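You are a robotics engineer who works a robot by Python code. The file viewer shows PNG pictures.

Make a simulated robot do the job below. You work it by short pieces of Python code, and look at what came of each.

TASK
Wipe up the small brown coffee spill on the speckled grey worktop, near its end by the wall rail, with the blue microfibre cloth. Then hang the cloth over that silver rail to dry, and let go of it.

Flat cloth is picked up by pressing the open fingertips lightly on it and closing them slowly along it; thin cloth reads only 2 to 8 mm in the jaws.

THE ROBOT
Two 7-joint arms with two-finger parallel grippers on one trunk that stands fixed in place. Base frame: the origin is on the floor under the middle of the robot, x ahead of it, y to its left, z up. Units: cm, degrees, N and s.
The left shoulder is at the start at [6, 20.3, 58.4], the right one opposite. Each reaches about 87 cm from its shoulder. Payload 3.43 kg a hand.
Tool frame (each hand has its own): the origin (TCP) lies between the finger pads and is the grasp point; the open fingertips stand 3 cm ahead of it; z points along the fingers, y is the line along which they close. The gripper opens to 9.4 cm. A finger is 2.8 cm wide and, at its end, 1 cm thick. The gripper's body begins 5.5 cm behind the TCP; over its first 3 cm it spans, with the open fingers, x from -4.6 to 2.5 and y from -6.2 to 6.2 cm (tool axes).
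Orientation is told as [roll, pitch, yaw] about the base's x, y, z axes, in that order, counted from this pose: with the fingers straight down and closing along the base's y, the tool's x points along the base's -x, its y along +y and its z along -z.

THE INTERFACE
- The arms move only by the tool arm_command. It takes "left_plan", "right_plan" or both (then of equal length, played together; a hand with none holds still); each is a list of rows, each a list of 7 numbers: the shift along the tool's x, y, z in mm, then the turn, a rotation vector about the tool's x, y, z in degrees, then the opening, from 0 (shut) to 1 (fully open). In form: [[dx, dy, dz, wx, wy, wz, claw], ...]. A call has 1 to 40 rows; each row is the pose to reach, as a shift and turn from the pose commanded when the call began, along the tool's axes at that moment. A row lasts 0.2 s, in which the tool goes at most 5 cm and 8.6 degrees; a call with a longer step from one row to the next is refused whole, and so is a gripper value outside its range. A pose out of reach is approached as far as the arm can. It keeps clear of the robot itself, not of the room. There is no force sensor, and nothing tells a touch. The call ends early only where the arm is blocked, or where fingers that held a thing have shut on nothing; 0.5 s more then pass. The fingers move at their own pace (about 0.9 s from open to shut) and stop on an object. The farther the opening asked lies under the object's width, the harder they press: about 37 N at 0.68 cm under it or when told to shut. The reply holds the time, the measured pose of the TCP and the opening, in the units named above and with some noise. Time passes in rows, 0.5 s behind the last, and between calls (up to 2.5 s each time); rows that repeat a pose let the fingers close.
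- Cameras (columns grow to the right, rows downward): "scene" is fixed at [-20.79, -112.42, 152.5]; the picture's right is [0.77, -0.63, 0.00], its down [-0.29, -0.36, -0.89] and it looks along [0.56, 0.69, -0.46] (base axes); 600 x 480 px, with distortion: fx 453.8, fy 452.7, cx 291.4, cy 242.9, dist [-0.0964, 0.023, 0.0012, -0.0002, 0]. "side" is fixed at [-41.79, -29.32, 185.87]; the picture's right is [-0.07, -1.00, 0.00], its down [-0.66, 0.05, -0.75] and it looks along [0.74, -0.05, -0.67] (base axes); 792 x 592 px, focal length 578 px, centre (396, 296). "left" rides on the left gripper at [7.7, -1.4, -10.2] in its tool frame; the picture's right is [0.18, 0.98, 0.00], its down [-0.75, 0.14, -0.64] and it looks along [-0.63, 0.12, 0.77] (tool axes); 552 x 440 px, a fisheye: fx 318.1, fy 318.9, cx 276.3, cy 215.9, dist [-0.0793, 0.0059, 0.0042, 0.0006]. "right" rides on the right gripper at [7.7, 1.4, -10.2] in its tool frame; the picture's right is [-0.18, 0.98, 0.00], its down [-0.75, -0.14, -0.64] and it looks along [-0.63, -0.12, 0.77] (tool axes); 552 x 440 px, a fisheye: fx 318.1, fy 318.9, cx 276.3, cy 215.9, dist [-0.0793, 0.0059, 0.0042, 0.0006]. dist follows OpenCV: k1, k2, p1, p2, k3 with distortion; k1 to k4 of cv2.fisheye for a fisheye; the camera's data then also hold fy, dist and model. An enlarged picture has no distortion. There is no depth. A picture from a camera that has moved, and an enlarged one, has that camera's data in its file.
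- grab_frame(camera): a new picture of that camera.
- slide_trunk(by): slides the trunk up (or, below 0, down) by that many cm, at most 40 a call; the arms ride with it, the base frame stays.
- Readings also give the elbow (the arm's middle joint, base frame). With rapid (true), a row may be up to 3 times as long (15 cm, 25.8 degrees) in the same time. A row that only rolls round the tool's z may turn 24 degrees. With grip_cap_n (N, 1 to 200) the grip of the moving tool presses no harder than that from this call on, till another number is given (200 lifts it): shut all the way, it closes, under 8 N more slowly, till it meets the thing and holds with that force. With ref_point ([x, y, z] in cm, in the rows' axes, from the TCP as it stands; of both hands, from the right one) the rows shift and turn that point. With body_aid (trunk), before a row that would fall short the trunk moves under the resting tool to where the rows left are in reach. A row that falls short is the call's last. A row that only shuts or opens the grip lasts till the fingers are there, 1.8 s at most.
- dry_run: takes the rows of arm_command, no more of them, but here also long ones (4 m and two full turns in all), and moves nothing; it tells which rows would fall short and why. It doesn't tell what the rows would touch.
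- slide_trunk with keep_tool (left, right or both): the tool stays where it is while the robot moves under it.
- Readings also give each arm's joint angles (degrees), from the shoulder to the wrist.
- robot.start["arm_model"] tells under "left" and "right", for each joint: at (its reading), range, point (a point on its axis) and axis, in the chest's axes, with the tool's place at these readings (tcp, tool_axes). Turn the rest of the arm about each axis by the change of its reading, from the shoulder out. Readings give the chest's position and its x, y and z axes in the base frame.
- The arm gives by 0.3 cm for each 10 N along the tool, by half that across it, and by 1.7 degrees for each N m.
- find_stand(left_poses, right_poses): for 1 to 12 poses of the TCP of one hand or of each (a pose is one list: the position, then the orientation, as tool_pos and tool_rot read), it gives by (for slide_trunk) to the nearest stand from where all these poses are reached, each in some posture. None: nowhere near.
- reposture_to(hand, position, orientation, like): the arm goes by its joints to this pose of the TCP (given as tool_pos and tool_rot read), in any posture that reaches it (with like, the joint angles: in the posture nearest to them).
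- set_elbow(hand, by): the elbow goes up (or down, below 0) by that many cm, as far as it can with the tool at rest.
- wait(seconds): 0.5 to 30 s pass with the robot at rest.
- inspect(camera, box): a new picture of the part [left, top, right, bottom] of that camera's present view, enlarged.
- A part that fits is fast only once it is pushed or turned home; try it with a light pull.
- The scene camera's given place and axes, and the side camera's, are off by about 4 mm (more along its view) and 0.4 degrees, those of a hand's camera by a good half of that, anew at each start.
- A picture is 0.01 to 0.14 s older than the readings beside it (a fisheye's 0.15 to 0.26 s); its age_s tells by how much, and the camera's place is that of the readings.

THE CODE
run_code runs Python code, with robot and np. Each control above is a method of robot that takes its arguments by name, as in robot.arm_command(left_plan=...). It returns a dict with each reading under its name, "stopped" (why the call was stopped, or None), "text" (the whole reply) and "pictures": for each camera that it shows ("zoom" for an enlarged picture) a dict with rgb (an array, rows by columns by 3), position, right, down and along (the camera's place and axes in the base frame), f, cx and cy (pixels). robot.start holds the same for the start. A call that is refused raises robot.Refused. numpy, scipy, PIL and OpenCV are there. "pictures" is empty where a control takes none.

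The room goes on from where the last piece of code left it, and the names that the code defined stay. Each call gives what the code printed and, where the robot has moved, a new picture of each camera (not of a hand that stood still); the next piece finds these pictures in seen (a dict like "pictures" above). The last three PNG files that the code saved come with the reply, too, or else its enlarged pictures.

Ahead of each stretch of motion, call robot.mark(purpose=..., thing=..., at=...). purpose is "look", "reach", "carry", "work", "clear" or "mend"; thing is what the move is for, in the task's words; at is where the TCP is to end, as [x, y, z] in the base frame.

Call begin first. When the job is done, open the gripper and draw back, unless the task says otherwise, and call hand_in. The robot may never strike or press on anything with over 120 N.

Request:
begin()

```text
The code runs in /workdir/runs/start0.
clock: 0.0
left_tool_pos: [42.49, 20.29, 85.66]
left_tool_rot: [0.0, 0.1, -0.1]
left_gripper_width: 9.37
left_joint angles: [-21.9, 11.3, 3.2, 63.2, -20.4, 113.0, 18.3]
left_elbow: [15.42, 27.96, 90.86]
right_tool_pos: [42.32, -20.24, 85.75]
right_tool_rot: [0.0, 0.1, -0.1]
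right_gripper_width: 9.41
right_joint angles: [-46.6, 12.5, -29.8, 63.0, -14.0, 111.5, 12.5]
right_elbow: [14.62, -25.47, 91.48]
trunk travel left (down, up): [-13.9, 11.1]
chest position: [0.16, -0.12, 58.45]
chest axes: [[1.0, 0.0, -0.0019], [0.0, 1.0, 0.0], [0.0019, 0.0, 1.0]]
at 0 s; pictures: scene, right, left, side
```

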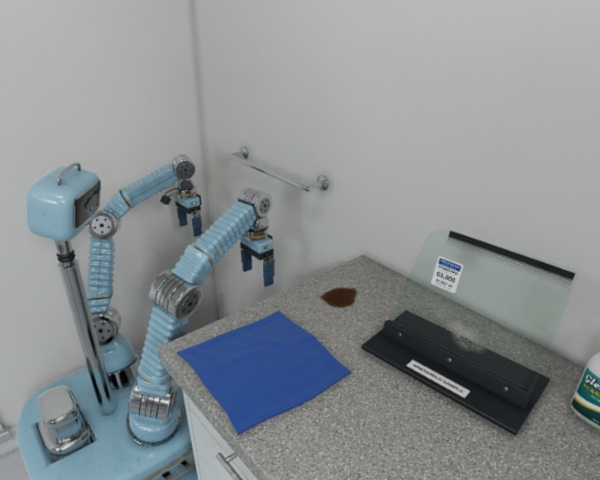

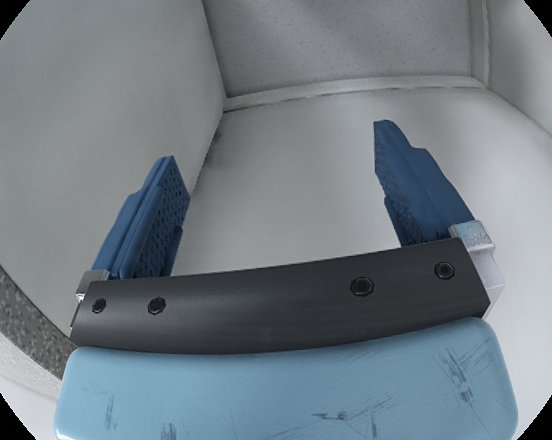

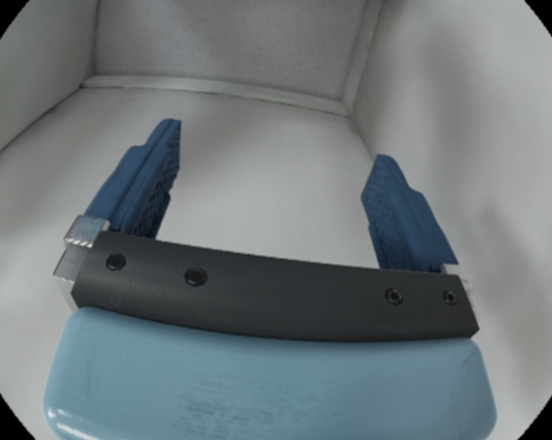

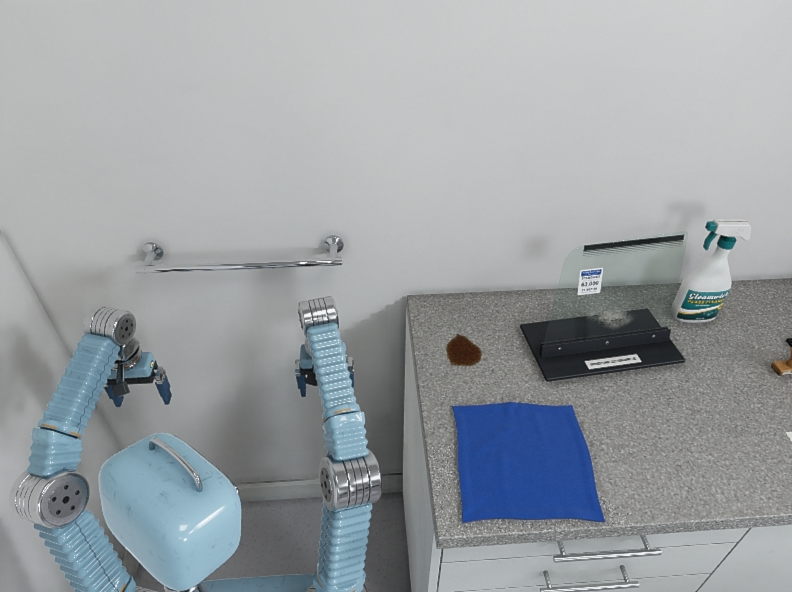

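```python
import numpy as np, cv2
from PIL import Image
S=robot.start
print(S.keys())
for k,p in S['pictures'].items():
    print(k,{a:(b if a!='rgb' else b.shape) for a,b in p.items()})
print(S['arm_model'])
z1=robot.inspect(camera='side',box=[390,280,690,560])
z2=robot.inspect(camera='scene',box=[150,240,410,448])
z3=robot.inspect(camera='side',box=[120,190,360,370])
for z in (z1,z2,z3):
    print({a:(b if a!='rgb' else b.shape) for a,b in z['pictures']['zoom'].items()})
```

```text
dict_keys(['stopped', 'text', 'clock', 'left_tool_pos', 'left_tool_rot', 'left_gripper_width', 'left_joint angles', 'left_elbow', 'right_tool_pos', 'right_tool_rot', 'right_gripper_width', 'right_joint angles', 'right_elbow', 'trunk travel left (down, up)', 'chest position', 'chest axes', 'pictures', 'arm_model'])
scene {'position': array([ -20.79, -112.42,  152.5 ]), 'right': array([ 0.7735, -0.6337,  0.    ]), 'down': array([-0.2941, -0.359 , -0.8858]), 'along': array([ 0.5614,  0.6852, -0.4641]), 'f': 453.8, 'cx': 291.4, 'cy': 242.9, 'fy': 452.7, 'dist': array([-0.0964,  0.023 ,  0.0012, -0.0002,  0.    ]), 'model': 'radial', 'age_s': 0.052, 'rgb': (480, 600, 3)}
right {'position': array([ 34.63, -18.77,  95.86]), 'right': array([ 0.1843,  0.9828, -0.0011]), 'down': array([ 0.7535, -0.1406,  0.6423]), 'along': array([ 0.6311, -0.1193, -0.7665]), 'f': 318.1, 'cx': 276.3, 'cy': 215.9, 'fy': 318.9, 'dist': array([-0.0793,  0.0059,  0.0042,  0.0006]), 'model': 'fisheye', 'age_s': 0.186, 'rgb': (440, 552, 3)}
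left {'position': array([34.87, 18.78, 95.72]), 'right': array([-1.833e-01,  9.831e-01,  7.000e-04]), 'down': array([0.7544, 0.1402, 0.6413]), 'along': array([ 0.6303,  0.118 , -0.7673]), 'f': 318.1, 'cx': 276.3, 'cy': 215.9, 'fy': 318.9, 'dist': array([-0.0793,  0.0059,  0.0042,  0.0006]), 'model': 'fisheye', 'age_s': 0.199, 'rgb': (440, 552, 3)}
side {'position': array([-41.79, -29.32, 185.87]), 'right': array([-0.0722, -0.9974,  0.    ]), 'down': array([-0.6633,  0.048 , -0.7469]), 'along': array([ 0.7449, -0.0539, -0.665 ]), 'f': 578.4, 'cx': 396.0, 'cy': 296.0, 'age_s': 0.056, 'rgb': (592, 792, 3)}
{'left': {'at': [-21.94, 11.27, 3.17, 63.17, -20.42, 112.98, 18.27], 'range': [[-129.0, 129.0], [-84.0, 118.0], [-147.0, 147.0], [2.0, 147.0], [-164.0, 164.0], [-115.0, 115.0], [-172.0, 172.0]], 'point': [[5.92, 14.73, -15.09], [5.89, 20.28, 0.12], [7.73, 23.04, 9.87], [15.28, 27.79, 32.47], [23.26, 26.49, 39.6], [42.07, 20.28, 48.07], [42.09, 20.28, 41.07]], 'axis': [[-0.0018, 0.3429, 0.9394], [0.3743, 0.8713, -0.3173], [-0.1794, -0.2677, -0.9467], [0.424, 0.8473, -0.3199], [-0.8731, 0.2886, -0.393], [0.3135, 0.9496, 0.0009], [-0.003, 0.0, 1.0]], 'slides': [False, False, False, False, False, False, False], 'tcp': [42.13, 20.28, 27.57], 'tool_axes': [[-1.0, 0.0, -0.003], [0.0, 1.0, 0.0], [0.003, 0.0, -1.0]]}, 'right': {'at': [-46.58, 12.51, -29.77, 62.96, -13.99, 111.48, 12.51], 'range': [[-129.0, 129.0], [-84.0, 118.0], [-147.0, 147.0], [2.0, 147.0], [-164.0, 164.0], [-115.0, 115.0], [-172.0, 172.0]], 'point': [[5.92, -14.73, -15.09], [5.89, -20.28, 0.12], [7.4, -22.21, 10.12], [14.38, -25.52, 33.16], [22.48, -24.62, 40.2], [42.02, -20.27, 48.16], [42.05, -20.27, 41.16]], 'axis': [[0.0018, 0.3429, -0.9394], [-0.7268, 0.6457, 0.2343], [0.147, -0.187, 0.9713], [-0.2977, 0.9281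, 0.2237], [0.907, 0.2018, 0.3696], [-0.2168, 0.9762, -0.001], [0.0039, -0.0002, -1.0]], 'slides': [False, False, False, False, False, False, False], 'tcp': [42.1, -20.28, 27.66], 'tool_axes': [[-1.0, -0.0002, -0.0039], [-0.0002, 1.0, -0.0002], [0.0039, -0.0002, -1.0]]}}
{'position': array([-41.79, -29.32, 185.87]), 'right': array([-0.0722, -0.9974,  0.    ]), 'down': array([-0.6633,  0.048 , -0.7469]), 'along': array([ 0.7449, -0.0539, -0.665 ]), 'f': 1222.8, 'cx': 91.5, 'cy': 33.8, 'age_s': 0.056, 'rgb': (592, 792, 3)}
{'position': array([ -20.79, -112.42,  152.5 ]), 'right': array([ 0.7735, -0.6337,  0.    ]), 'down': array([-0.2941, -0.359 , -0.8858]), 'along': array([ 0.5614,  0.6852, -0.4641]), 'f': 1014.6, 'cx': 326.4, 'cy': 6.7, 'age_s': 0.052, 'rgb': (479, 600, 3)}
{'position': array([-41.79, -29.32, 185.87]), 'right': array([-0.0722, -0.9974,  0.    ]), 'down': array([-0.6633,  0.048 , -0.7469]), 'along': array([ 0.7449, -0.0539, -0.665 ]), 'f': 1902.2, 'cx': 909.1, 'cy': 348.6, 'age_s': 0.056, 'rgb': (592, 792, 3)}
at 0 s; pictures: 002_zoom.png, 003_zoom.png, 004_zoom.png
```

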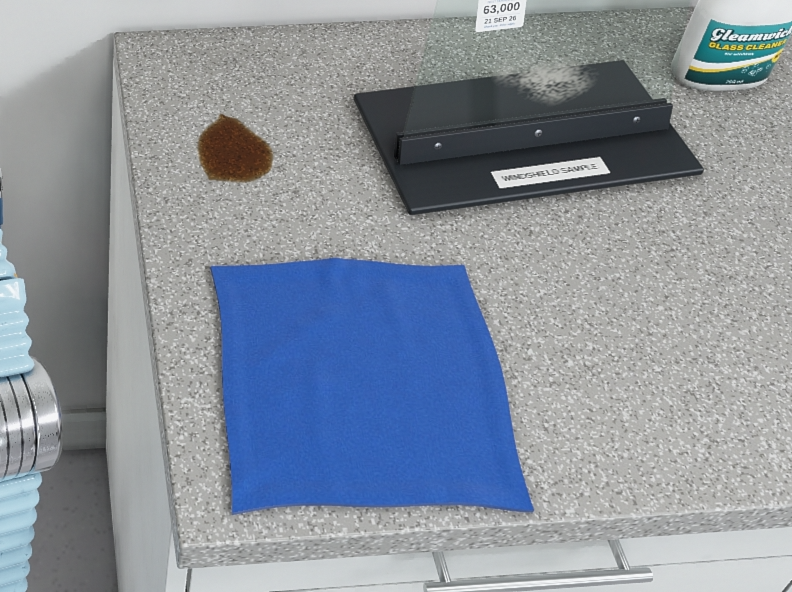

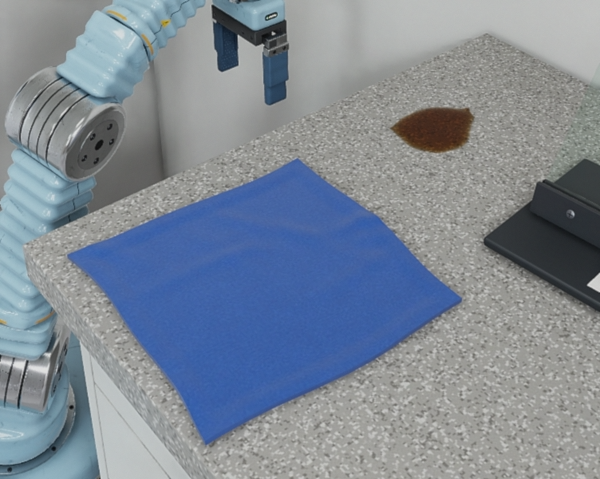

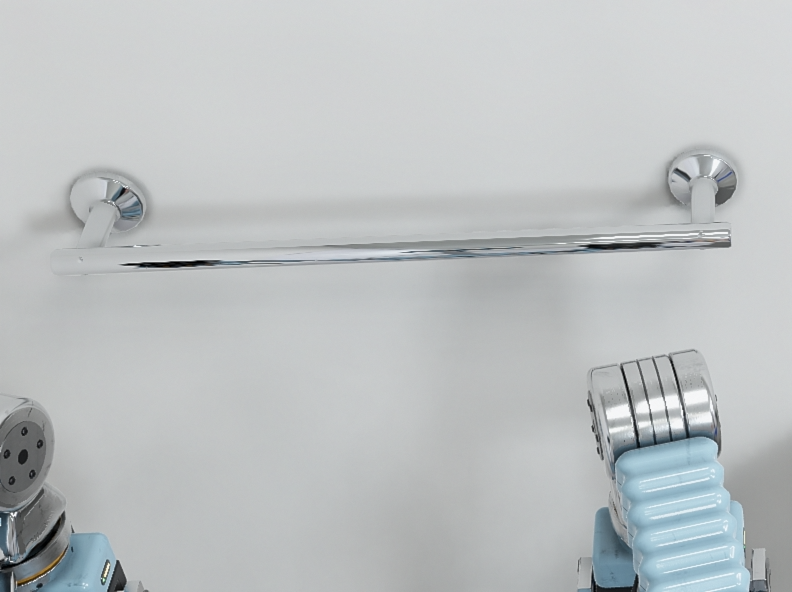

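```python
def ray(p,uv):
    uv=np.array(uv,float)
    fx=p['f'];fy=p.get('fy',fx)
    K=np.array([[fx,0,p['cx']],[0,fy,p['cy']],[0,0,1]])
    m=p.get('model')
    if m=='fisheye':
        n=cv2.fisheye.undistortPoints(uv.reshape(1,1,2),K,np.array(p['dist'],float)).ravel()
    elif m=='radial':
        n=cv2.undistortPoints(uv.reshape(1,1,2),K,np.array(p['dist'],float)).ravel()
    else: n=np.array([(uv[0]-p['cx'])/fx,(uv[1]-p['cy'])/fy])
    d=n[0]*p['right']+n[1]*p['down']+p['along']
    return np.array(p['position'],float),d/np.linalg.norm(d)
def proj(p,X):
    X=np.atleast_2d(np.array(X,float))-p['position']
    c=np.stack([X@p['right'],X@p['down'],X@p['along']],1)
    fx=p['f'];fy=p.get('fy',fx)
    K=np.array([[fx,0,p['cx']],[0,fy,p['cy']],[0,0,1]])
    m=p.get('model')
    if m=='fisheye':
        return cv2.fisheye.projectPoints(c.reshape(-1,1,3),np.zeros(3),np.zeros(3),K,np.array(p['dist'],float))[0].reshape(-1,2)
    return cv2.projectPoints(c,np.zeros(3),np.zeros(3),K,np.array(p['dist'],float) if m else np.zeros(5))[0].reshape(-1,2)
def tri(*obs):
    A=np.zeros((3,3));b=np.zeros(3);rs=[]
    for p,uv in obs:
        o,d=ray(p,uv);M=np.eye(3)-np.outer(d,d);A+=M;b+=M@o;rs.append((o,M))
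    X=np.linalg.solve(A,b)
    return X.round(2),[round(float(np.linalg.norm(M@(X-o))),2) for o,M in rs]
def onz(p,uv,z):
    o,d=ray(p,uv);return (o+d*(z-o[2])/d[2]).round(2)
A=z1['pictures']['zoom'];B=z2['pictures']['zoom'];C=z3['pictures']['zoom']
for n,a,b in [('c far-left',(210,267),(298,158)),('c far-right',(465,265),(462,299)),('c near-right',(534,512),(206,444)),('c near-left',(232,514),(68,256)),('top far corner',(115,33),(488,33)),('top near corner',(179,546),(24,244)),('spill tip',(222,114),(469,108)),('base corner',(411,210),(484,239))]:
    print(n,tri((A,a),(B,b)))
z4=robot.inspect(camera='scene',box=[220,125,340,221])
D=z4['pictures']['zoom']
```

```text
c far-left (array([ 29.92, -45.89,  91.36]), [0.11, 0.11])
c far-right (array([ 28.3 , -70.28,  91.46]), [0.1, 0.1])
c near-right (array([  3.89, -68.54,  91.13]), [0.18, 0.18])
c near-left (array([  5.43, -44.13,  91.06]), [0.1, 0.1])
top far corner (array([ 64.66, -39.79,  90.91]), [0.09, 0.09])
top near corner (array([  3.31, -39.57,  90.57]), [0.07, 0.07])
spill tip (array([ 50.34, -50.19,  91.11]), [0.04, 0.04])
base corner (array([ 34.84, -66.69,  92.03]), [0.04, 0.04])
at 0 s; pictures: 005_zoom.png
```

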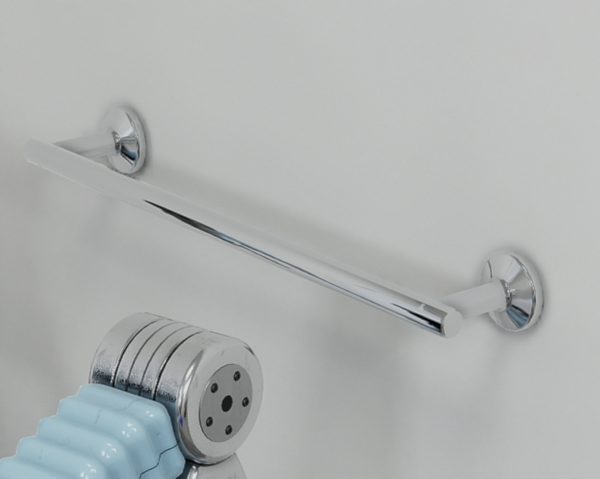

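```python
for n,a,b in [('rail right end',(731,235),(452,323)),('rail left end',(52,262),(28,150)),('right rose',(703,180),(515,290)),('left rose',(108,201),(124,139))]:
    print(n,tri((C,a),(D,b)))
for P in (A,B):
    im=P['rgb'].astype(int)
    m=((im[...,0]-im[...,2]>35)&(im[...,0]<150)&(im[...,0]>im[...,1]+15)).astype(np.uint8)
    n,l,st,_=cv2.connectedComponentsWithStats(m)
    k=1+np.argmax(st[1:,4])
    c=max(cv2.findContours((l==k).astype(np.uint8),cv2.RETR_EXTERNAL,cv2.CHAIN_APPROX_NONE)[0],key=len)[:,0]
    W=np.array([onz(P,u,91) for u in c]);print(W.min(0),W.max(0),W.mean(0))
for n,u in [('base fl',(354,94)),('base nl',(411,210)),('base nr',(703,169)),('base fr',(624,60))]:
    print(n,onz(A,u,92))
sc=S['pictures']['scene'];si=S['pictures']['side']
print('glass top-left strip',tri((sc,(450,231)),(si,(584,245))))
print('glass sticker',tri((sc,(439,256)),(si,(580,269))))
print('tcp proj',proj(si,S['right_tool_pos']),proj(sc,S['right_tool_pos']))
z5=robot.inspect(camera='scene',box=[340,200,600,408])
z6=robot.inspect(camera='side',box=[490,210,730,390])
z7=robot.inspect(camera='scene',box=[130,140,330,300])
```

```text
rail right end (array([ 58.07, -24.69, 107.51]), [0.05, 0.05])
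rail left end (array([ 57.86,  19.36, 107.59]), [0.33, 0.33])
right rose (array([ 64.64, -22.78, 107.35]), [0.01, 0.01])
left rose (array([ 64.49,  17.37, 107.53]), [0.25, 0.25])
[ 40.66 -54.5   91.  ] [ 50.25 -46.89  91.  ] [ 44.77137056 -50.48507614  91.        ]
[ 40.77 -54.35  91.  ] [ 50.13 -46.95  91.  ] [ 44.95631868 -50.48159341  91.        ]
base fl [ 51.41 -64.85  92.  ]
base nl [ 34.81 -66.69  92.  ]
base nr [ 38.   -98.05  92.  ]
base fr [ 54.59 -96.48  92.  ]
glass top-left strip (array([ 48.67, -73.67, 116.29]), [0.07, 0.07])
glass sticker (array([ 46.92, -73.33, 111.51]), [0.09, 0.09])
tcp proj [[328.03026108 383.27088472]] [[257.80347484 268.99967924]]
at 0 s; pictures: 006_zoom.png, 007_zoom.png, 008_zoom.png
```

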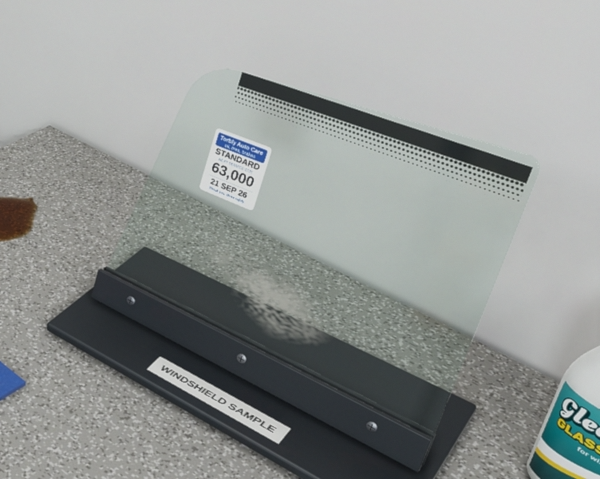

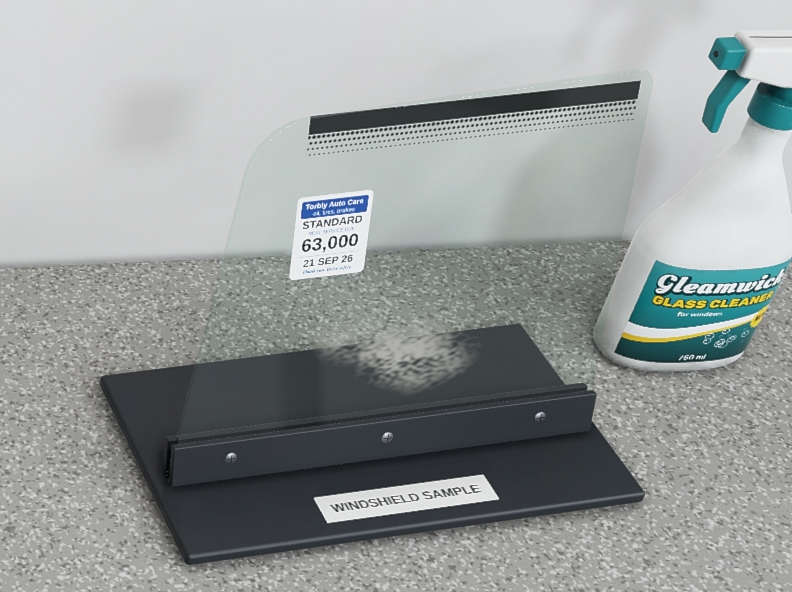

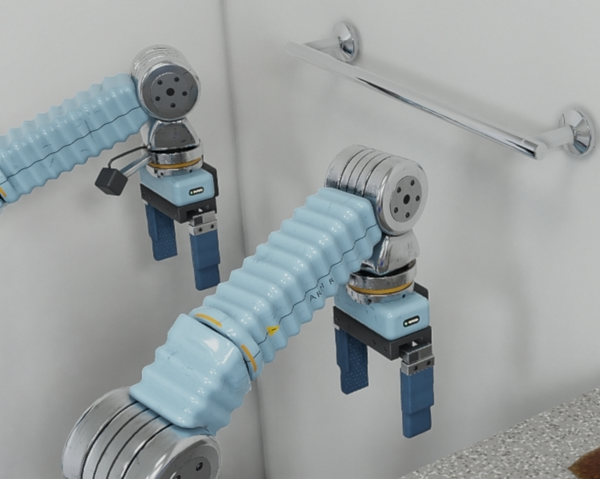

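```python
from scipy.spatial.transform import Rotation as Rot, Slerp
from scipy.optimize import least_squares
R0=np.diag([-1.,1,-1])
def RM(rpy): return Rot.from_euler('xyz',rpy,degrees=True).as_matrix()@R0
def RPY(R): return Rot.from_matrix(R@R0.T).as_euler('xyz',degrees=True)
def tcp_from_tip(tip,rpy): return np.array(tip,float)-3*RM(rpy)[:,2]
tests={'grasp':([25,-58,91],[0,0,-4]),'pre':([25,-58,97],[0,0,-4]),'grasp10':([25,-58,91],[0,-10,-4]),
'w0':([52,-56,91],[0,0,0]),'w10':([52,-56,91],[0,-10,0]),'w15':([52,-56,91],[0,-15,-20]),'w20':([52,-56,91],[0,-20,-20]),'w25':([52,-56,91],[0,-25,-20]),'w30':([52,-56,91],[0,-30,0]),'w30y':([52,-56,91],[0,-30,-20]),'w35':([52,-56,91],[0,-35,0]),
'h90':([63,-8,126],[0,-90,0]),'h110':([63,-8,132],[0,-110,0]),'h120':([63,-8,135],[0,-120,0]),'h130':([63,-8,137],[0,-130,0])}
for n,(t,r) in tests.items():
    p=tcp_from_tip(t,r)
    try:
        o=robot.find_stand(right_poses=[list(map(float,p))+list(map(float,r))]);print(n,o['text'])
    except Exception as e: print(n,e)
```

```text
grasp by: 10.0
pre by: None
grasp10 by: 10.0
w0 by: None
w10 by: None
w15 by: None
w20 by: None
w25 by: None
w30 by: None
w30y by: None
w35 by: None
h90 by: None
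h110 by: None
h120 by: None
h130 by: None
at 0 s; pictures: scene, side
```

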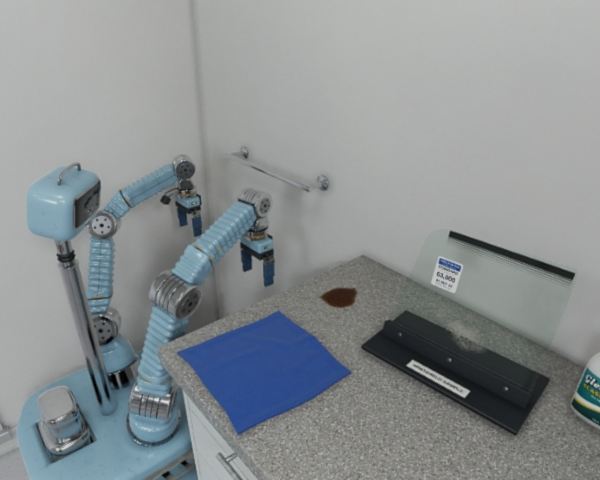

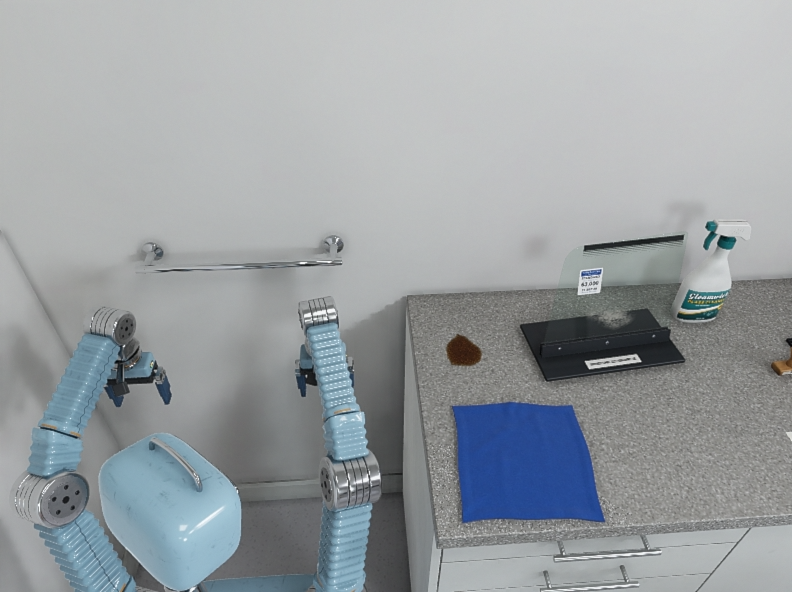

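```python
AM=S['arm_model']
def fk(q,hand='right',chest=(0.16,-0.12,69.5)):
    m=AM[hand];R=np.eye(3);t=np.zeros(3);pts=[]
    for i in range(7):
        a=np.array(m['axis'][i]);a=a/np.linalg.norm(a);p=np.array(m['point'][i])
        pts.append(R@p+t)
        Ri=Rot.from_rotvec(a*np.radians(q[i]-m['at'][i])).as_matrix()
        t=t+R@(p-Ri@p);R=R@Ri
    c=np.array(chest)
    return R@np.array(m['tcp'])+t+c, R@np.array(m['tool_axes']).T, np.array(pts)+c
print(fk(S['right_joint angles'],chest=S['chest position']))
def ik(p,R,q0,hand='right',chest=(0.16,-0.12,69.5),w=0.002):
    lo,hi=np.array(AM[hand]['range']).T
    def f(q):
        P,Q,_=fk(q,hand,chest)
        return np.r_[P-p,Rot.from_matrix(Q@R.T).as_rotvec()*30,w*(q-q0)]
    r=least_squares(f,np.clip(q0,lo+1.1,hi-1.1),bounds=(lo+1,hi-1))
    return r.x,np.linalg.norm(r.fun[:6])
q0=np.array(S['right_joint angles'])
for n,(t,r) in tests.items():
    p=tcp_from_tip(t,r);q,e=ik(p,RM(r),q0)
    w=p-20.5*RM(r)[:,2]
    print(n,q.round(0),round(e,2),'elbow',fk(q)[2][3].round(0),'wristdist',np.linalg.norm(w-[6.05,-20.4,69.6]).round(1))
```

```text
(array([ 42.2456499 , -20.41099868,  86.09580056]), array([[-1.00000285e+00, -2.44623474e-04,  3.08088579e-03],
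       [-2.45670677e-04,  9.99999834e-01, -5.92886162e-04],
       [-3.08078059e-03, -5.92858118e-04, -1.00000270e+00]]), array([[  6.08      , -14.85      ,  43.36      ],
       [  6.04999936, -20.40000028,  58.5699999 ],
       [  7.55822978, -22.33082953,  68.57010686],
       [ 14.53439884, -25.6435118 ,  91.61088162],
       [ 22.63807175, -24.74292636,  98.64657856],
       [ 42.18244123, -20.39294405, 106.59585369],
       [ 42.20670762, -20.3956946 ,  99.59583201]]))
grasp [-20.  -1. -63.  57. -17. 109. -47.] 0.0 elbow [  8. -35. 101.] wristdist 61.6
pre [-29.   9. -94.  46.  -0. 114. -59.] 2.33 elbow [ 12. -33. 101.] wristdist 66.1
grasp10 [-40. -20. -55.  64. -35. 108. -30.] 0.0 elbow [  0. -40.  98.] wristdist 60.0
w0 [ 15.  35. -29.  16.   0. 114. -38.] 6.17 elbow [ 27. -37.  92.] wristdist 73.4
w10 [ 19.  34. -27.  13.   7. 111. -37.] 3.72 elbow [ 26. -38.  92.] wristdist 70.7
w15 [ 18.  34. -25.  13.   3. 108. -17.] 1.74 elbow [ 26. -37.  92.] wristdist 68.5
w20 [ 19.  33. -23.  13.   2. 105. -17.] 0.21 elbow [ 26. -37.  92.] wristdist 66.7
w25 [  6.  22. -35.  38.   4.  88. -18.] 0.0 elbow [ 21. -34.  97.] wristdist 64.8
w30 [ 13.  20. -31.  39.  15.  88. -41.] 0.0 elbow [ 20. -36.  97.] wristdist 64.7
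w30y [ -2.  16. -40.  50.   3.  77. -18.] 0.0 elbow [ 18. -33.  99.] wristdist 62.9
w35 [  7.  15. -37.  49.  18.  79. -43.] 0.0 elbow [ 17. -35.  99.] wristdist 63.0
h90 [-48.  38. -35.  13. -22.  53.  15.] 0.28 elbow [ 23. -14.  99.] wristdist 66.7
h110 [-55.  34. -46.  29. -34.  25.  31.] 0.0 elbow [ 20. -15. 100.] wristdist 65.8
h120 [-52.  39. -54.  23. -31.  17.  37.] 0.0 elbow [ 23. -14.  99.] wristdist 66.1
h130 [-42.  45. -57.   8. -33.  13.  48.] 0.01 elbow [ 27. -14.  96.] wristdist 66.4
at 0 s; pictures: none, as the robot has not moved
```

```python
def row(p0,Rc,p,R,g):
    return list(map(float,np.r_[Rc.T@(np.array(p)-p0)*10,Rot.from_matrix(Rc.T@R).as_rotvec(degrees=True),g]))
p0=np.array(S['right_tool_pos']);Rc=RM(S['right_tool_rot'])
for n,(t,r) in tests.items():
    p=tcp_from_tip(t,r)-[0,0,11]
    o=robot.dry_run(right_plan=[row(p0,Rc,p,RM(r),1)])
    print(n,'|',o['text'])
```

```text
grasp | every row is in reach
pre | right hand would fall short: row 1 (row 1: joint 6 at its end (1 is at the shoulder); short by 10.7 cm and 1.0 degrees; the last pose is in reach with the trunk moved by 10.0 cm; with body_aid the robot looks for a place from which the rows are in reach)
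grasp10 | every row is in reach
w0 | right hand would fall short: row 1 (row 1: joint 6 at its end (1 is at the shoulder); short by 18.0 cm and 0.0 degrees; no clear posture reaches the last pose from here; with body_aid the robot looks for a place from which the rows are in reach)
w10 | right hand would fall short: row 1 (row 1: joint 6 at its end (1 is at the shoulder); short by 9.2 cm and 2.0 degrees; the last pose is in reach with the trunk moved by 10.0 cm; with body_aid the robot looks for a place from which the rows are in reach)
w15 | right hand would fall short: row 1 (row 1: the arm is stretched; short by 4.9 cm and 3.0 degrees; the last pose is in reach with the trunk moved by 5.0 cm; with body_aid the robot looks for a place from which the rows are in reach)
w20 | right hand would fall short: row 1 (row 1: the arm is stretched; short by 1.2 cm and 1.0 degrees; the last pose is in reach with the trunk moved by 10.0 cm; with body_aid the robot looks for a place from which the rows are in reach)
w25 | every row is in reach
w30 | every row is in reach
w30y | every row is in reach
w35 | every row is in reach
h90 | right hand would fall short: row 1 (row 1: the arm is stretched; short by 1.3 cm and 3.0 degrees; the last pose is in reach with the trunk moved by 10.0 cm; with body_aid the robot looks for a place from which the rows are in reach)
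h110 | every row is in reach
h120 | every row is in reach
h130 | right hand would fall short: row 1 (row 1: the arm is stretched; short by 0.6 cm and 2.0 degrees; another posture of the arm reaches the last pose; with body_aid the robot looks for a place from which the rows are in reach)
at 0 s; pictures: scene, side
```

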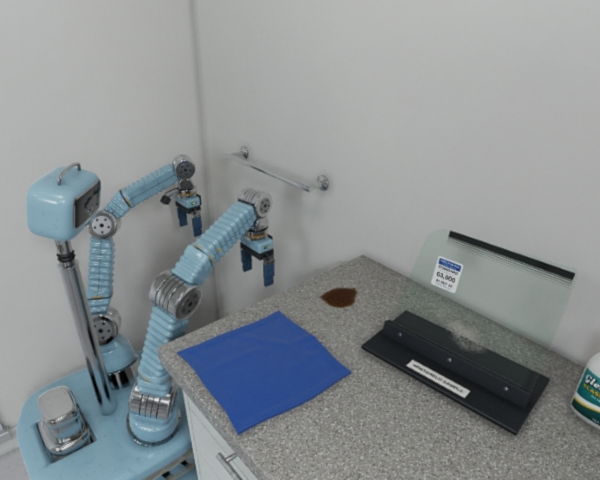

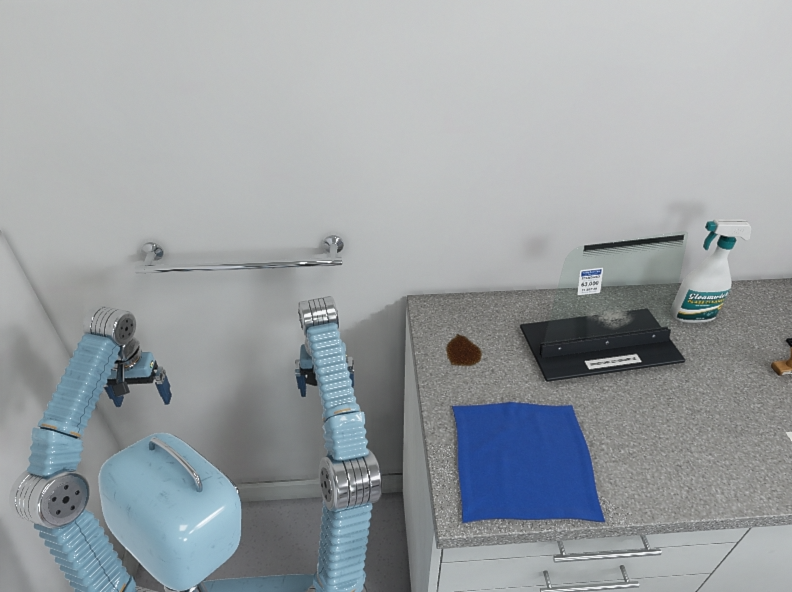

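```python
print(o.keys())
from scipy.interpolate import PchipInterpolator, CubicSpline
def path(keys,step=3.0,astep=6.0,ease=True,n=None,spline=PchipInterpolator):
    # keys: (tip xyz, rpy, grip); first key is the present pose. smooth curve, eased ends
    K=np.array([np.r_[k[0],k[1],k[2]] for k in keys],float)
    d=[max(np.linalg.norm(tcp_from_tip(K[i+1,:3],K[i+1,3:6])-tcp_from_tip(K[i,:3],K[i,3:6]))/step,
           np.degrees(Rot.from_matrix(RM(K[i+1,3:6])@RM(K[i,3:6]).T).magnitude())/astep,1e-3) for i in range(len(K)-1)]
    s=np.r_[0,np.cumsum(d)];f=spline(s,K)
    N=n or int(np.ceil(s[-1]))+(2 if ease else 0)
    w=np.ones(N)
    if ease and N>3: w[0]=w[-1]=.35;w[1]=w[-2]=.7
    u=np.cumsum(w)/w.sum()*s[-1]
    return [(v[:3],v[3:6],float(np.clip(v[6],0,1))) for v in f(u)]
def edge_d(P):
    d=np.maximum([3.0-P[0],P[1]+39.5,P[2]-91.1],0);return np.linalg.norm(d)
def sim(pts,q,show=2):
    for i,(t,r,g) in enumerate(pts):
        q,e=ik(tcp_from_tip(t,r),RM(r),q)
        J=fk(q)[2]
        ua=min(edge_d(J[1]+(J[3]-J[1])*a) for a in np.linspace(0,1,15));fa=min(edge_d(J[4]+(J[5]-J[4])*a) for a in np.linspace(0,1,15))
        if i%show==0 or i==len(pts)-1 or e>.05: print(i,np.round(t,1),np.round(r),q.round(0),round(e,2),'el',J[3].round(1),'d',round(edge_d(J[3]),1),round(ua,1),round(fa,1))
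    return q
keys=[([42.3,-20.25,93.8],[0,0,0],1),([37,-31,96],[0,-6,-2],.92),([27,-49,96],[0,-12,-5],.8),([23.5,-57.6,94.5],[0,-12,-5],.75)]
q1=sim(path(keys),q0)
q2=sim(path([keys[-1],([24.5,-57.7,91],[0,-12,-5],.75),([38,-55,92],[0,-25,-25],0),([40,-46,91],[0,-28,-28],0),([46,-56,91],[0,-28,-28],0),([52,-46,91],[0,-28,-28],0),([52,-55,91],[0,-28,-28],0)]),q1)
```

```text
dict_keys(['stopped', 'text', 'right hand would fall short', 'pictures'])
0 [ 41.9 -21.1  94. ] [ 0. -1. -0.] [-47.  11. -30.  65. -15. 111.  13.] 0.0 el [ 13.9 -26.3 102.7] d 17.6 15.1 23.3
2 [ 39.9 -25.3  95.2] [ 0. -3. -1.] [-47.   5. -30.  67. -19. 111.  11.] 0.0 el [ 11.3 -29.1 102.6] d 15.5 13.0 21.6
4 [ 37.4 -30.2  96. ] [ 0. -6. -2.] [-47.  -2. -30.  69. -24. 111.   9.] 0.0 el [  8.5 -32.2 102. ] d 13.1 10.6 19.7
6 [ 34.8 -35.1  96. ] [ 0. -8. -3.] [-47. -10. -30.  72. -29. 112.   7.] 0.0 el [  5.6 -35.1 100.8] d 10.7 8.1 17.9
8 [ 31.9 -39.9  96. ] [  0. -10.  -4.] [-45. -16. -30.  73. -33. 113.   3.] 0.0 el [  2.9 -37.4  99.5] d 8.6 6.1 16.4
10 [ 29.1 -44.8  96. ] [  0. -12.  -5.] [-44. -20. -31.  71. -37. 114.  -3.] 0.0 el [  0.9 -38.9  98.3] d 7.5 4.7 15.4
12 [ 26.7 -49.7  96. ] [  0. -12.  -5.] [-38. -21. -35.  66. -37. 114. -14.] 0.0 el [  0.  -38.7  98.3] d 7.8 5.1 15.3
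14 [ 24.5 -54.9  95.1] [  0. -12.  -5.] [-39. -21. -45.  60. -37. 114. -24.] 0.0 el [  0.2 -39.3  97.9] d 7.3 4.4 14.7
16 [ 23.5 -57.6  94.5] [  0. -12.  -5.] [-43. -20. -52.  56. -38. 114. -29.] 0.0 el [  0.7 -40.   97.5] d 6.9 3.7 14.3
0 [ 23.7 -57.7  93.2] [  0. -12.  -5.] [-41. -22. -50.  60. -38. 112. -28.] 0.0 el [ -0.3 -40.3  97.1] d 6.9 3.8 13.6
2 [ 26.1 -57.6  91.1] [  0. -13.  -6.] [-42. -23. -51.  66. -38. 106. -24.] 0.0 el [ -0.4 -40.6  96.9] d 6.7 3.6 12.9
4 [ 33.3 -56.6  91.7] [  0. -20. -17.] [-44. -17. -55.  67. -34.  94. -10.] 0.0 el [  2.2 -39.2  98.3] d 7.3 4.3 14.0
6 [ 38.2 -54.7  92. ] [  0. -25. -25.] [-43. -14. -51.  72. -35.  85.   4.] 0.0 el [  3.3 -38.   99.2] d 8.2 5.5 14.5
8 [ 39.3 -47.8  91.2] [  0. -28. -28.] [-40. -19. -35.  85. -43.  84.  22.] 0.0 el [  1.1 -38.4  98.7] d 7.9 5.2 13.8
10 [ 41.2 -47.6  91. ] [  0. -28. -28.] [-41. -16. -38.  84. -42.  81.  21.] 0.0 el [  2.5 -37.6  99.3] d 8.5 5.9 14.2
12 [ 44.4 -54.5  91. ] [  0. -28. -28.] [-34.  -1. -57.  69. -20.  75.  -1.] 0.0 el [  8.8 -33.8 101.3] d 11.7 9.2 15.8
14 [ 47.8 -54.4  91. ] [  0. -28. -28.] [-26.   8. -57.  62.  -8.  75.  -6.] 0.0 el [ 13.5 -31.8 101.3] d 12.8 10.7 16.1
16 [ 51.4 -47.5  91. ] [  0. -28. -28.] [-35.   9. -55.  66. -14.  74.   6.] 0.0 el [ 13.9 -30.1 101.8] d 14.2 12.1 17.1
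18 [ 52.  -47.1  91. ] [  0. -28. -28.] [-34.  11. -55.  65. -13.  74.   6.] 0.0 el [ 14.6 -29.8 101.7] d 14.4 12.3 17.2
20 [ 52.  -53.2  91. ] [  0. -28. -28.] [-17.  16. -53.  54.  -1.  77.  -7.] 0.0 el [ 18.  -30.8 100.3] d 12.6 11.2 15.6
21 [ 52. -55.  91.] [  0. -28. -28.] [-12.  18. -53.  50.   3.  78. -10.] 0.0 el [ 19.2 -31.5  99.5] d 11.6 10.4 14.9
at 0 s; pictures: none, as the robot has not moved
```

```python
def ik_el(p,R,q0,ey):
    lo,hi=np.array(AM['right']['range']).T
    def f(q):
        P,Q,J=fk(q)
        return np.r_[P-p,Rot.from_matrix(Q@R.T).as_rotvec()*30,0.05*(J[3][1]-ey)]
    r=least_squares(f,np.clip(q0,lo+1.1,hi-1.1),bounds=(lo+1,hi-1))
    return r.x,np.linalg.norm(r.fun[:6])
def clr(q):
    J=fk(q)[2]
    return round(edge_d(J[3]),1),round(min(edge_d(J[1]+(J[3]-J[1])*a) for a in np.linspace(0,1,15)),1),round(min(edge_d(J[4]+(J[5]-J[4])*a) for a in np.linspace(0,1,15)),1)
for t,r in [([23.5,-57.6,95],[0,-12,-5]),([23.5,-57.6,95],[0,-15,-5]),([24.5,-57.7,91],[0,-10,-5])]:
    print(t,r)
    for ey in (-35,-32,-30,-28):
        q,e=ik_el(tcp_from_tip(t,r),RM(r),np.array([-20,5,-63,57,-10,109,-47.]),ey)
        print(ey,q.round(0),round(e,2),fk(q)[2][3].round(1),clr(q))
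t,r=[23.5,-57.6,95],[0,-13,-5]
qp,e=ik_el(tcp_from_tip(t,r),RM(r),np.array([-20,5,-63,57,-10,109,-47.]),-31)
for a in np.linspace(0,1,11):
    q=q0+(qp-q0)*a;P,Q,J=fk(q);print((P+3*Q[:,2]).round(1),RPY(Q).round(0),J[3].round(1),clr(q))
```

```text
[23.5, -57.6, 95] [0, -12, -5]
-35 [ -8.  -9. -46.  54. -16. 108. -44.] 0.0 [  3.5 -35.  100.8] (np.float64(10.7), np.float64(8.2), np.float64(17.2))
-32 [ 79.  -6.  19.  54.   2. 107. -56.] 0.0 [  7.2 -32.  102.1] (np.float64(13.3), np.float64(10.8), np.float64(18.3))
-30 [128. -11.  50.  54.  16. 108. -65.] 0.0 [ 10.9 -30.5 102.3] (np.float64(14.3), np.float64(11.9), np.float64(18.5))
-28 [128. -11.  50.  54.  16. 108. -65.] 0.01 [ 10.9 -30.5 102.3] (np.float64(14.3), np.float64(11.9), np.float64(18.5))
[23.5, -57.6, 95] [0, -15, -5]
-35 [ -8. -12. -43.  57. -16. 106. -42.] 0.0 [  2.  -35.  100.6] (np.float64(10.6), np.float64(8.2), np.float64(17.0))
-32 [ 51.  -7.  -5.  57.   0. 104. -53.] 0.0 [  5.4 -32.  102.1] (np.float64(13.3), np.float64(10.8), np.float64(18.2))
-30 [120. -11.  42.  57.  18. 106. -65.] 0.0 [ 10.1 -30.  102.5] (np.float64(14.9), np.float64(12.4), np.float64(18.7))
-28 [128. -13.  45.  57.  22. 107. -68.] 0.01 [ 11.2 -29.8 102.4] (np.float64(14.9), np.float64(12.5), np.float64(18.6))
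[24.5, -57.7, 91] [0, -10, -5]
-35 [ -8. -12. -44.  65. -19. 102. -41.] 0.0 [  2.1 -35.  100.6] (np.float64(10.6), np.float64(8.2), np.float64(16.0))
-32 [ 46.  -7.  -6.  65.  -5. 100. -51.] 0.0 [  5.3 -32.  102.1] (np.float64(13.3), np.float64(10.8), np.float64(17.2))
-30 [102. -10.  36.  65.   6. 100. -60.] 0.0 [  8.7 -30.  102.7] (np.float64(15.0), np.float64(12.4), np.float64(17.7))
-28 [128. -15.  49.  65.  17. 101. -68.] 0.0 [ 12.2 -28.8 102.5] (np.float64(15.6), np.float64(13.2), np.float64(17.7))
[ 42.3 -20.4  94.1] [-0. -0.  0.] [ 14.5 -25.6 102.7] (np.float64(18.0), np.float64(15.5), np.float64(23.7))
[ 43.  -25.9  93. ] [ 5.  1. -0.] [ 14.9 -28.3 102.1] (np.float64(15.7), np.float64(13.5), np.float64(20.7))
[ 42.7 -31.4  92.2] [ 9.  0. -1.] [ 14.4 -30.6 101.5] (np.float64(13.7), np.float64(11.7), np.float64(18.4))
[ 41.5 -36.6  91.7] [12. -1. -2.] [ 13.4 -32.4 101.1] (np.float64(12.3), np.float64(10.2), np.float64(17.0))
[ 39.6 -41.4  91.6] [14. -4. -4.] [ 12.  -33.6 100.9] (np.float64(11.5), np.float64(9.2), np.float64(16.4))
[ 37.  -45.6  91.8] [14. -7. -5.] [ 10.4 -34.2 100.9] (np.float64(11.2), np.float64(8.8), np.float64(16.4))
[ 34.2 -49.1  92.3] [ 14. -10.  -6.] [  9.1 -34.2 101.1] (np.float64(11.4), np.float64(8.9), np.float64(16.6))
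[ 31.2 -52.   92.9] [ 11. -12.  -7.] [  8.1 -33.6 101.4] (np.float64(11.9), np.float64(9.4), np.float64(17.1))
[ 28.4 -54.3  93.7] [  8. -14.  -7.] [  7.7 -32.7 101.8] (np.float64(12.7), np.float64(10.1), np.float64(17.6))
[ 25.8 -56.1  94.4] [  4. -14.  -6.] [  7.8 -31.8 102.1] (np.float64(13.5), np.float64(10.9), np.float64(18.2))
[ 23.5 -57.6  95. ] [  0. -13.  -5.] [  8.6 -31.  102.4] (np.float64(14.1), np.float64(11.6), np.float64(18.6))
at 0 s; pictures: none, as the robot has not moved
```

```python
keys=[([42.3,-20.25,93.8],[0,0,0],1),([44,-32,96.5],[0,-10,-4],.92),([39,-46,97],[0,-17,-10],.85),([31,-54.5,96],[0,-16,-8],.78),([25,-57.6,94.5],[0,-13,-5],.75)]
q1=sim(path(keys),q0)
q2=sim(path([keys[-1],([24.5,-57.7,91],[0,-12,-5],.75),([38,-55,92],[0,-25,-25],0),([40,-46,91],[0,-28,-28],0),([46,-56,91],[0,-28,-28],0),([52,-46,91],[0,-28,-28],0),([52,-55,91],[0,-28,-28],0)]),q1)
rows=[row(p0,Rc,tcp_from_tip(t,r)-[0,0,11],RM(r),g) for t,r,g in path(keys)]
print(robot.dry_run(right_plan=rows)['text'])
```

```text
0 [ 42.6 -21.2  94.1] [ 0. -1. -0.] [-46.  12. -30.  63. -14. 111.  12.] 0.0 el [ 14.5 -25.9 102.6] d 17.8 15.3 23.4
2 [ 43.7 -25.9  95.5] [ 0. -5. -2.] [-43.  11. -32.  60. -16. 109.   6.] 0.0 el [ 14.1 -27.2 102.5] d 16.8 14.4 22.3
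4 [ 44.  -31.4  96.5] [  0. -10.  -4.] [-39.   8. -34.  57. -17. 107.   1.] 0.0 el [ 13.4 -28.7 102.3] d 15.5 13.2 21.0
6 [ 43.2 -36.9  96.8] [  0. -13.  -6.] [-36.   5. -37.  58. -19. 104.  -3.] 0.0 el [ 11.9 -30.6 102.1] d 14.2 11.8 19.8
8 [ 41.  -42.3  97. ] [  0. -16.  -9.] [-34.  -0. -39.  59. -21. 102.  -6.] 0.0 el [  9.5 -32.5 101.7] d 12.7 10.3 18.7
10 [ 38.3 -47.2  97. ] [  0. -17. -10.] [-31.  -2. -43.  57. -20. 102. -13.] 0.0 el [  8.3 -33.6 101.4] d 11.9 9.4 18.1
12 [ 34.6 -51.5  96.6] [  0. -17.  -9.] [-28.  -5. -47.  55. -19. 103. -22.] 0.0 el [  7.  -34.6 101.1] d 11.1 8.6 17.7
14 [ 30.2 -55.   95.8] [  0. -16.  -8.] [-26.  -8. -51.  55. -19. 105. -30.] 0.0 el [  5.1 -35.6 100.6] d 10.3 7.7 17.2
16 [ 25.9 -57.2  94.8] [  0. -14.  -6.] [-25. -11. -53.  55. -21. 107. -37.] 0.0 el [  3.2 -36.4 100.1] d 9.5 7.0 16.5
17 [ 25.  -57.6  94.5] [  0. -13.  -5.] [-25. -12. -53.  56. -22. 108. -38.] 0.0 el [  2.8 -36.5  99.9] d 9.3 6.8 16.3
0 [ 24.7 -57.7  93.2] [  0. -13.  -5.] [-24. -14. -51.  60. -24. 106. -36.] 0.0 el [  1.5 -36.8  99.7] d 9.1 6.6 15.7
2 [ 25.6 -57.6  91.1] [  0. -13.  -7.] [-22. -16. -48.  66. -25. 101. -32.] 0.0 el [  0.3 -36.9  99.4] d 9.1 6.6 14.9
4 [ 33.  -56.6  91.7] [  0. -20. -18.] [-22. -12. -46.  68. -22.  90. -17.] 0.0 el [  2.9 -36.  100.3] d 9.8 7.4 15.6
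6 [ 38.2 -54.6  92. ] [  0. -25. -25.] [-23. -10. -40.  72. -26.  82.  -2.] 0.0 el [  3.9 -35.3 100.7] d 10.4 7.9 15.7
8 [ 39.4 -47.7  91.2] [  0. -28. -28.] [-23. -16. -25.  86. -36.  80.  17.] 0.0 el [  1.  -35.6 100.2] d 10.1 7.7 15.0
10 [ 41.2 -47.7  91. ] [  0. -28. -28.] [-23. -13. -27.  84. -35.  78.  17.] 0.0 el [  2.5 -35.2 100.6] d 10.5 8.0 15.3
12 [ 44.4 -54.5  91. ] [  0. -28. -28.] [-16.  -1. -39.  69. -19.  75.  -1.] 0.0 el [  9.  -33.6 101.4] d 11.8 9.4 15.9
14 [ 47.9 -54.3  91. ] [  0. -28. -28.] [-13.   6. -40.  62. -13.  75.  -3.] 0.0 el [ 12.9 -32.8 101.1] d 12.0 9.9 15.8
16 [ 51.4 -47.5  91. ] [  0. -28. -28.] [-21.   7. -36.  66. -20.  75.   9.] 0.0 el [ 13.5 -31.4 101.5] d 13.1 11.0 16.5
18 [ 52.  -47.1  91. ] [  0. -28. -28.] [-21.   8. -36.  65. -19.  75.   9.] 0.0 el [ 14.1 -31.2 101.4] d 13.2 11.2 16.6
20 [ 52.  -53.2  91. ] [  0. -28. -28.] [ -8.  14. -38.  54.  -8.  77.  -3.] 0.0 el [ 17.2 -32.2 100.1] d 11.6 10.1 15.2
21 [ 52. -55.  91.] [  0. -28. -28.] [ -4.  16. -37.  50.  -5.  78.  -6.] 0.0 el [ 18.3 -32.8  99.4] d 10.7 9.4 14.7
every row is in reach
at 0 s; pictures: scene, side
```

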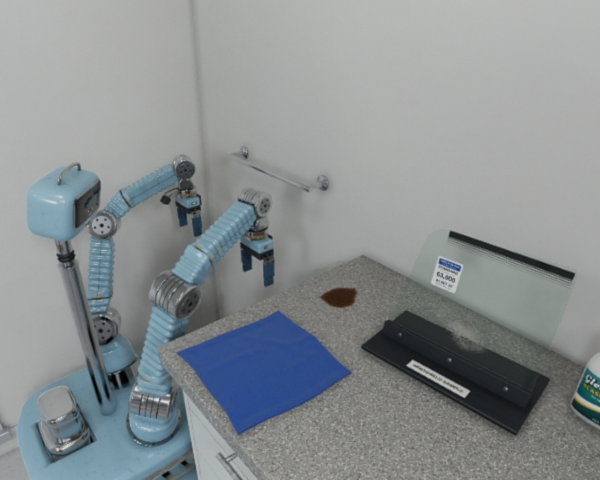

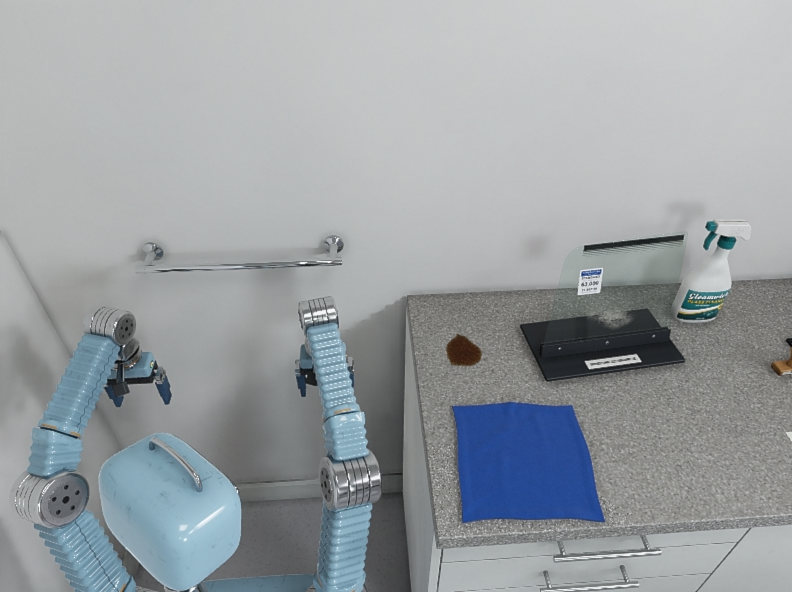

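```python
def show(r):
    P=np.array(r['right_tool_pos']);R=RM(r['right_tool_rot'])
    print('t',r['clock'],'stopped',r['stopped'],'tcp',P,'tip',(P+3*R[:,2]).round(2),'rot',r['right_tool_rot'],'w',r['right_gripper_width'])
    print(' q',r['right_joint angles'],'elbow',r['right_elbow'],'chest',r['chest position'],'clr',[float(c) for c in clr(np.array(r['right_joint angles']))])
robot.mark(purpose='reach',thing='blue microfibre cloth',at=[24,-57.7,94])
r=robot.slide_trunk(by=11);show(r);print(r['text'])
cur=(np.array(r['right_tool_pos'])+3*RM(r['right_tool_rot'])[:,2],np.array(r['right_tool_rot']),1.0)
def rows_of(pts):
    p0=tcp_from_tip(cur[0],cur[1]);Rc=RM(cur[1])
    return [row(p0,Rc,tcp_from_tip(t,rr),RM(rr),g) for t,rr,g in pts]
def go(pts,**kw):
    global cur,last
    rows=rows_of(pts)
    d=robot.dry_run(right_plan=rows)['text']
    if 'every row' not in d: raise RuntimeError(d)
    r=robot.arm_command(right_plan=rows,**kw);last=r
    cur=(np.array(pts[-1][0],float),np.array(pts[-1][1],float),pts[-1][2]);print('cmd',np.round(cur[0],2),np.round(cur[1],1));show(r);return r
r1=go(path([cur,([44,-32,96.5],[0,-10,-4],.92),([39,-46,97],[0,-17,-10],.85)]))
```

```text
t 1.8 stopped None tcp [ 42.49 -20.27  96.72] tip [ 42.48 -20.27  93.72] rot [0.0, 0.2, -0.1] w 9.41
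 q [-46.5, 12.4, -29.7, 63.2, -14.0, 111.4, 12.6] elbow [14.46, -25.62, 102.63] chest [0.08, -0.05, 69.39] clr [18.0, 15.5, 23.7]
clock: 1.8
left_tool_pos: [42.43, 20.31, 96.52]
left_tool_rot: [0.0, 0.1, -0.1]
left_gripper_width: 9.37
left_joint angles: [-22.2, 11.3, 2.8, 63.4, -20.3, 112.8, 18.3]
left_elbow: [15.38, 27.72, 101.81]
right_tool_pos: [42.49, -20.27, 96.72]
right_tool_rot: [0.0, 0.2, -0.1]
right_gripper_width: 9.41
right_joint angles: [-46.5, 12.4, -29.7, 63.2, -14.0, 111.4, 12.6]
right_elbow: [14.46, -25.62, 102.63]
trunk travel left (down, up): [-24.9, 0.1]
chest position: [0.08, -0.05, 69.39]
chest axes: [[1.0, 0.0, -0.002], [0.0, 1.0, 0.0], [0.002, 0.0, 1.0]]
cmd [ 39. -46.  97.] [  0. -17. -10.]
t 5.1 stopped None tcp [ 37.91 -45.92 100.01] tip [ 38.78 -46.07  97.14] rot [0.1, -17.1, -10.0] w 8.2
 q [-28.2, -2.1, -38.1, 56.4, -20.3, 102.5, -11.5] elbow [8.55, -33.28, 101.57] chest [0.05, -0.09, 69.39] clr [12.1, 9.6, 18.4]
at 5 s; pictures: scene, right, left, side
```

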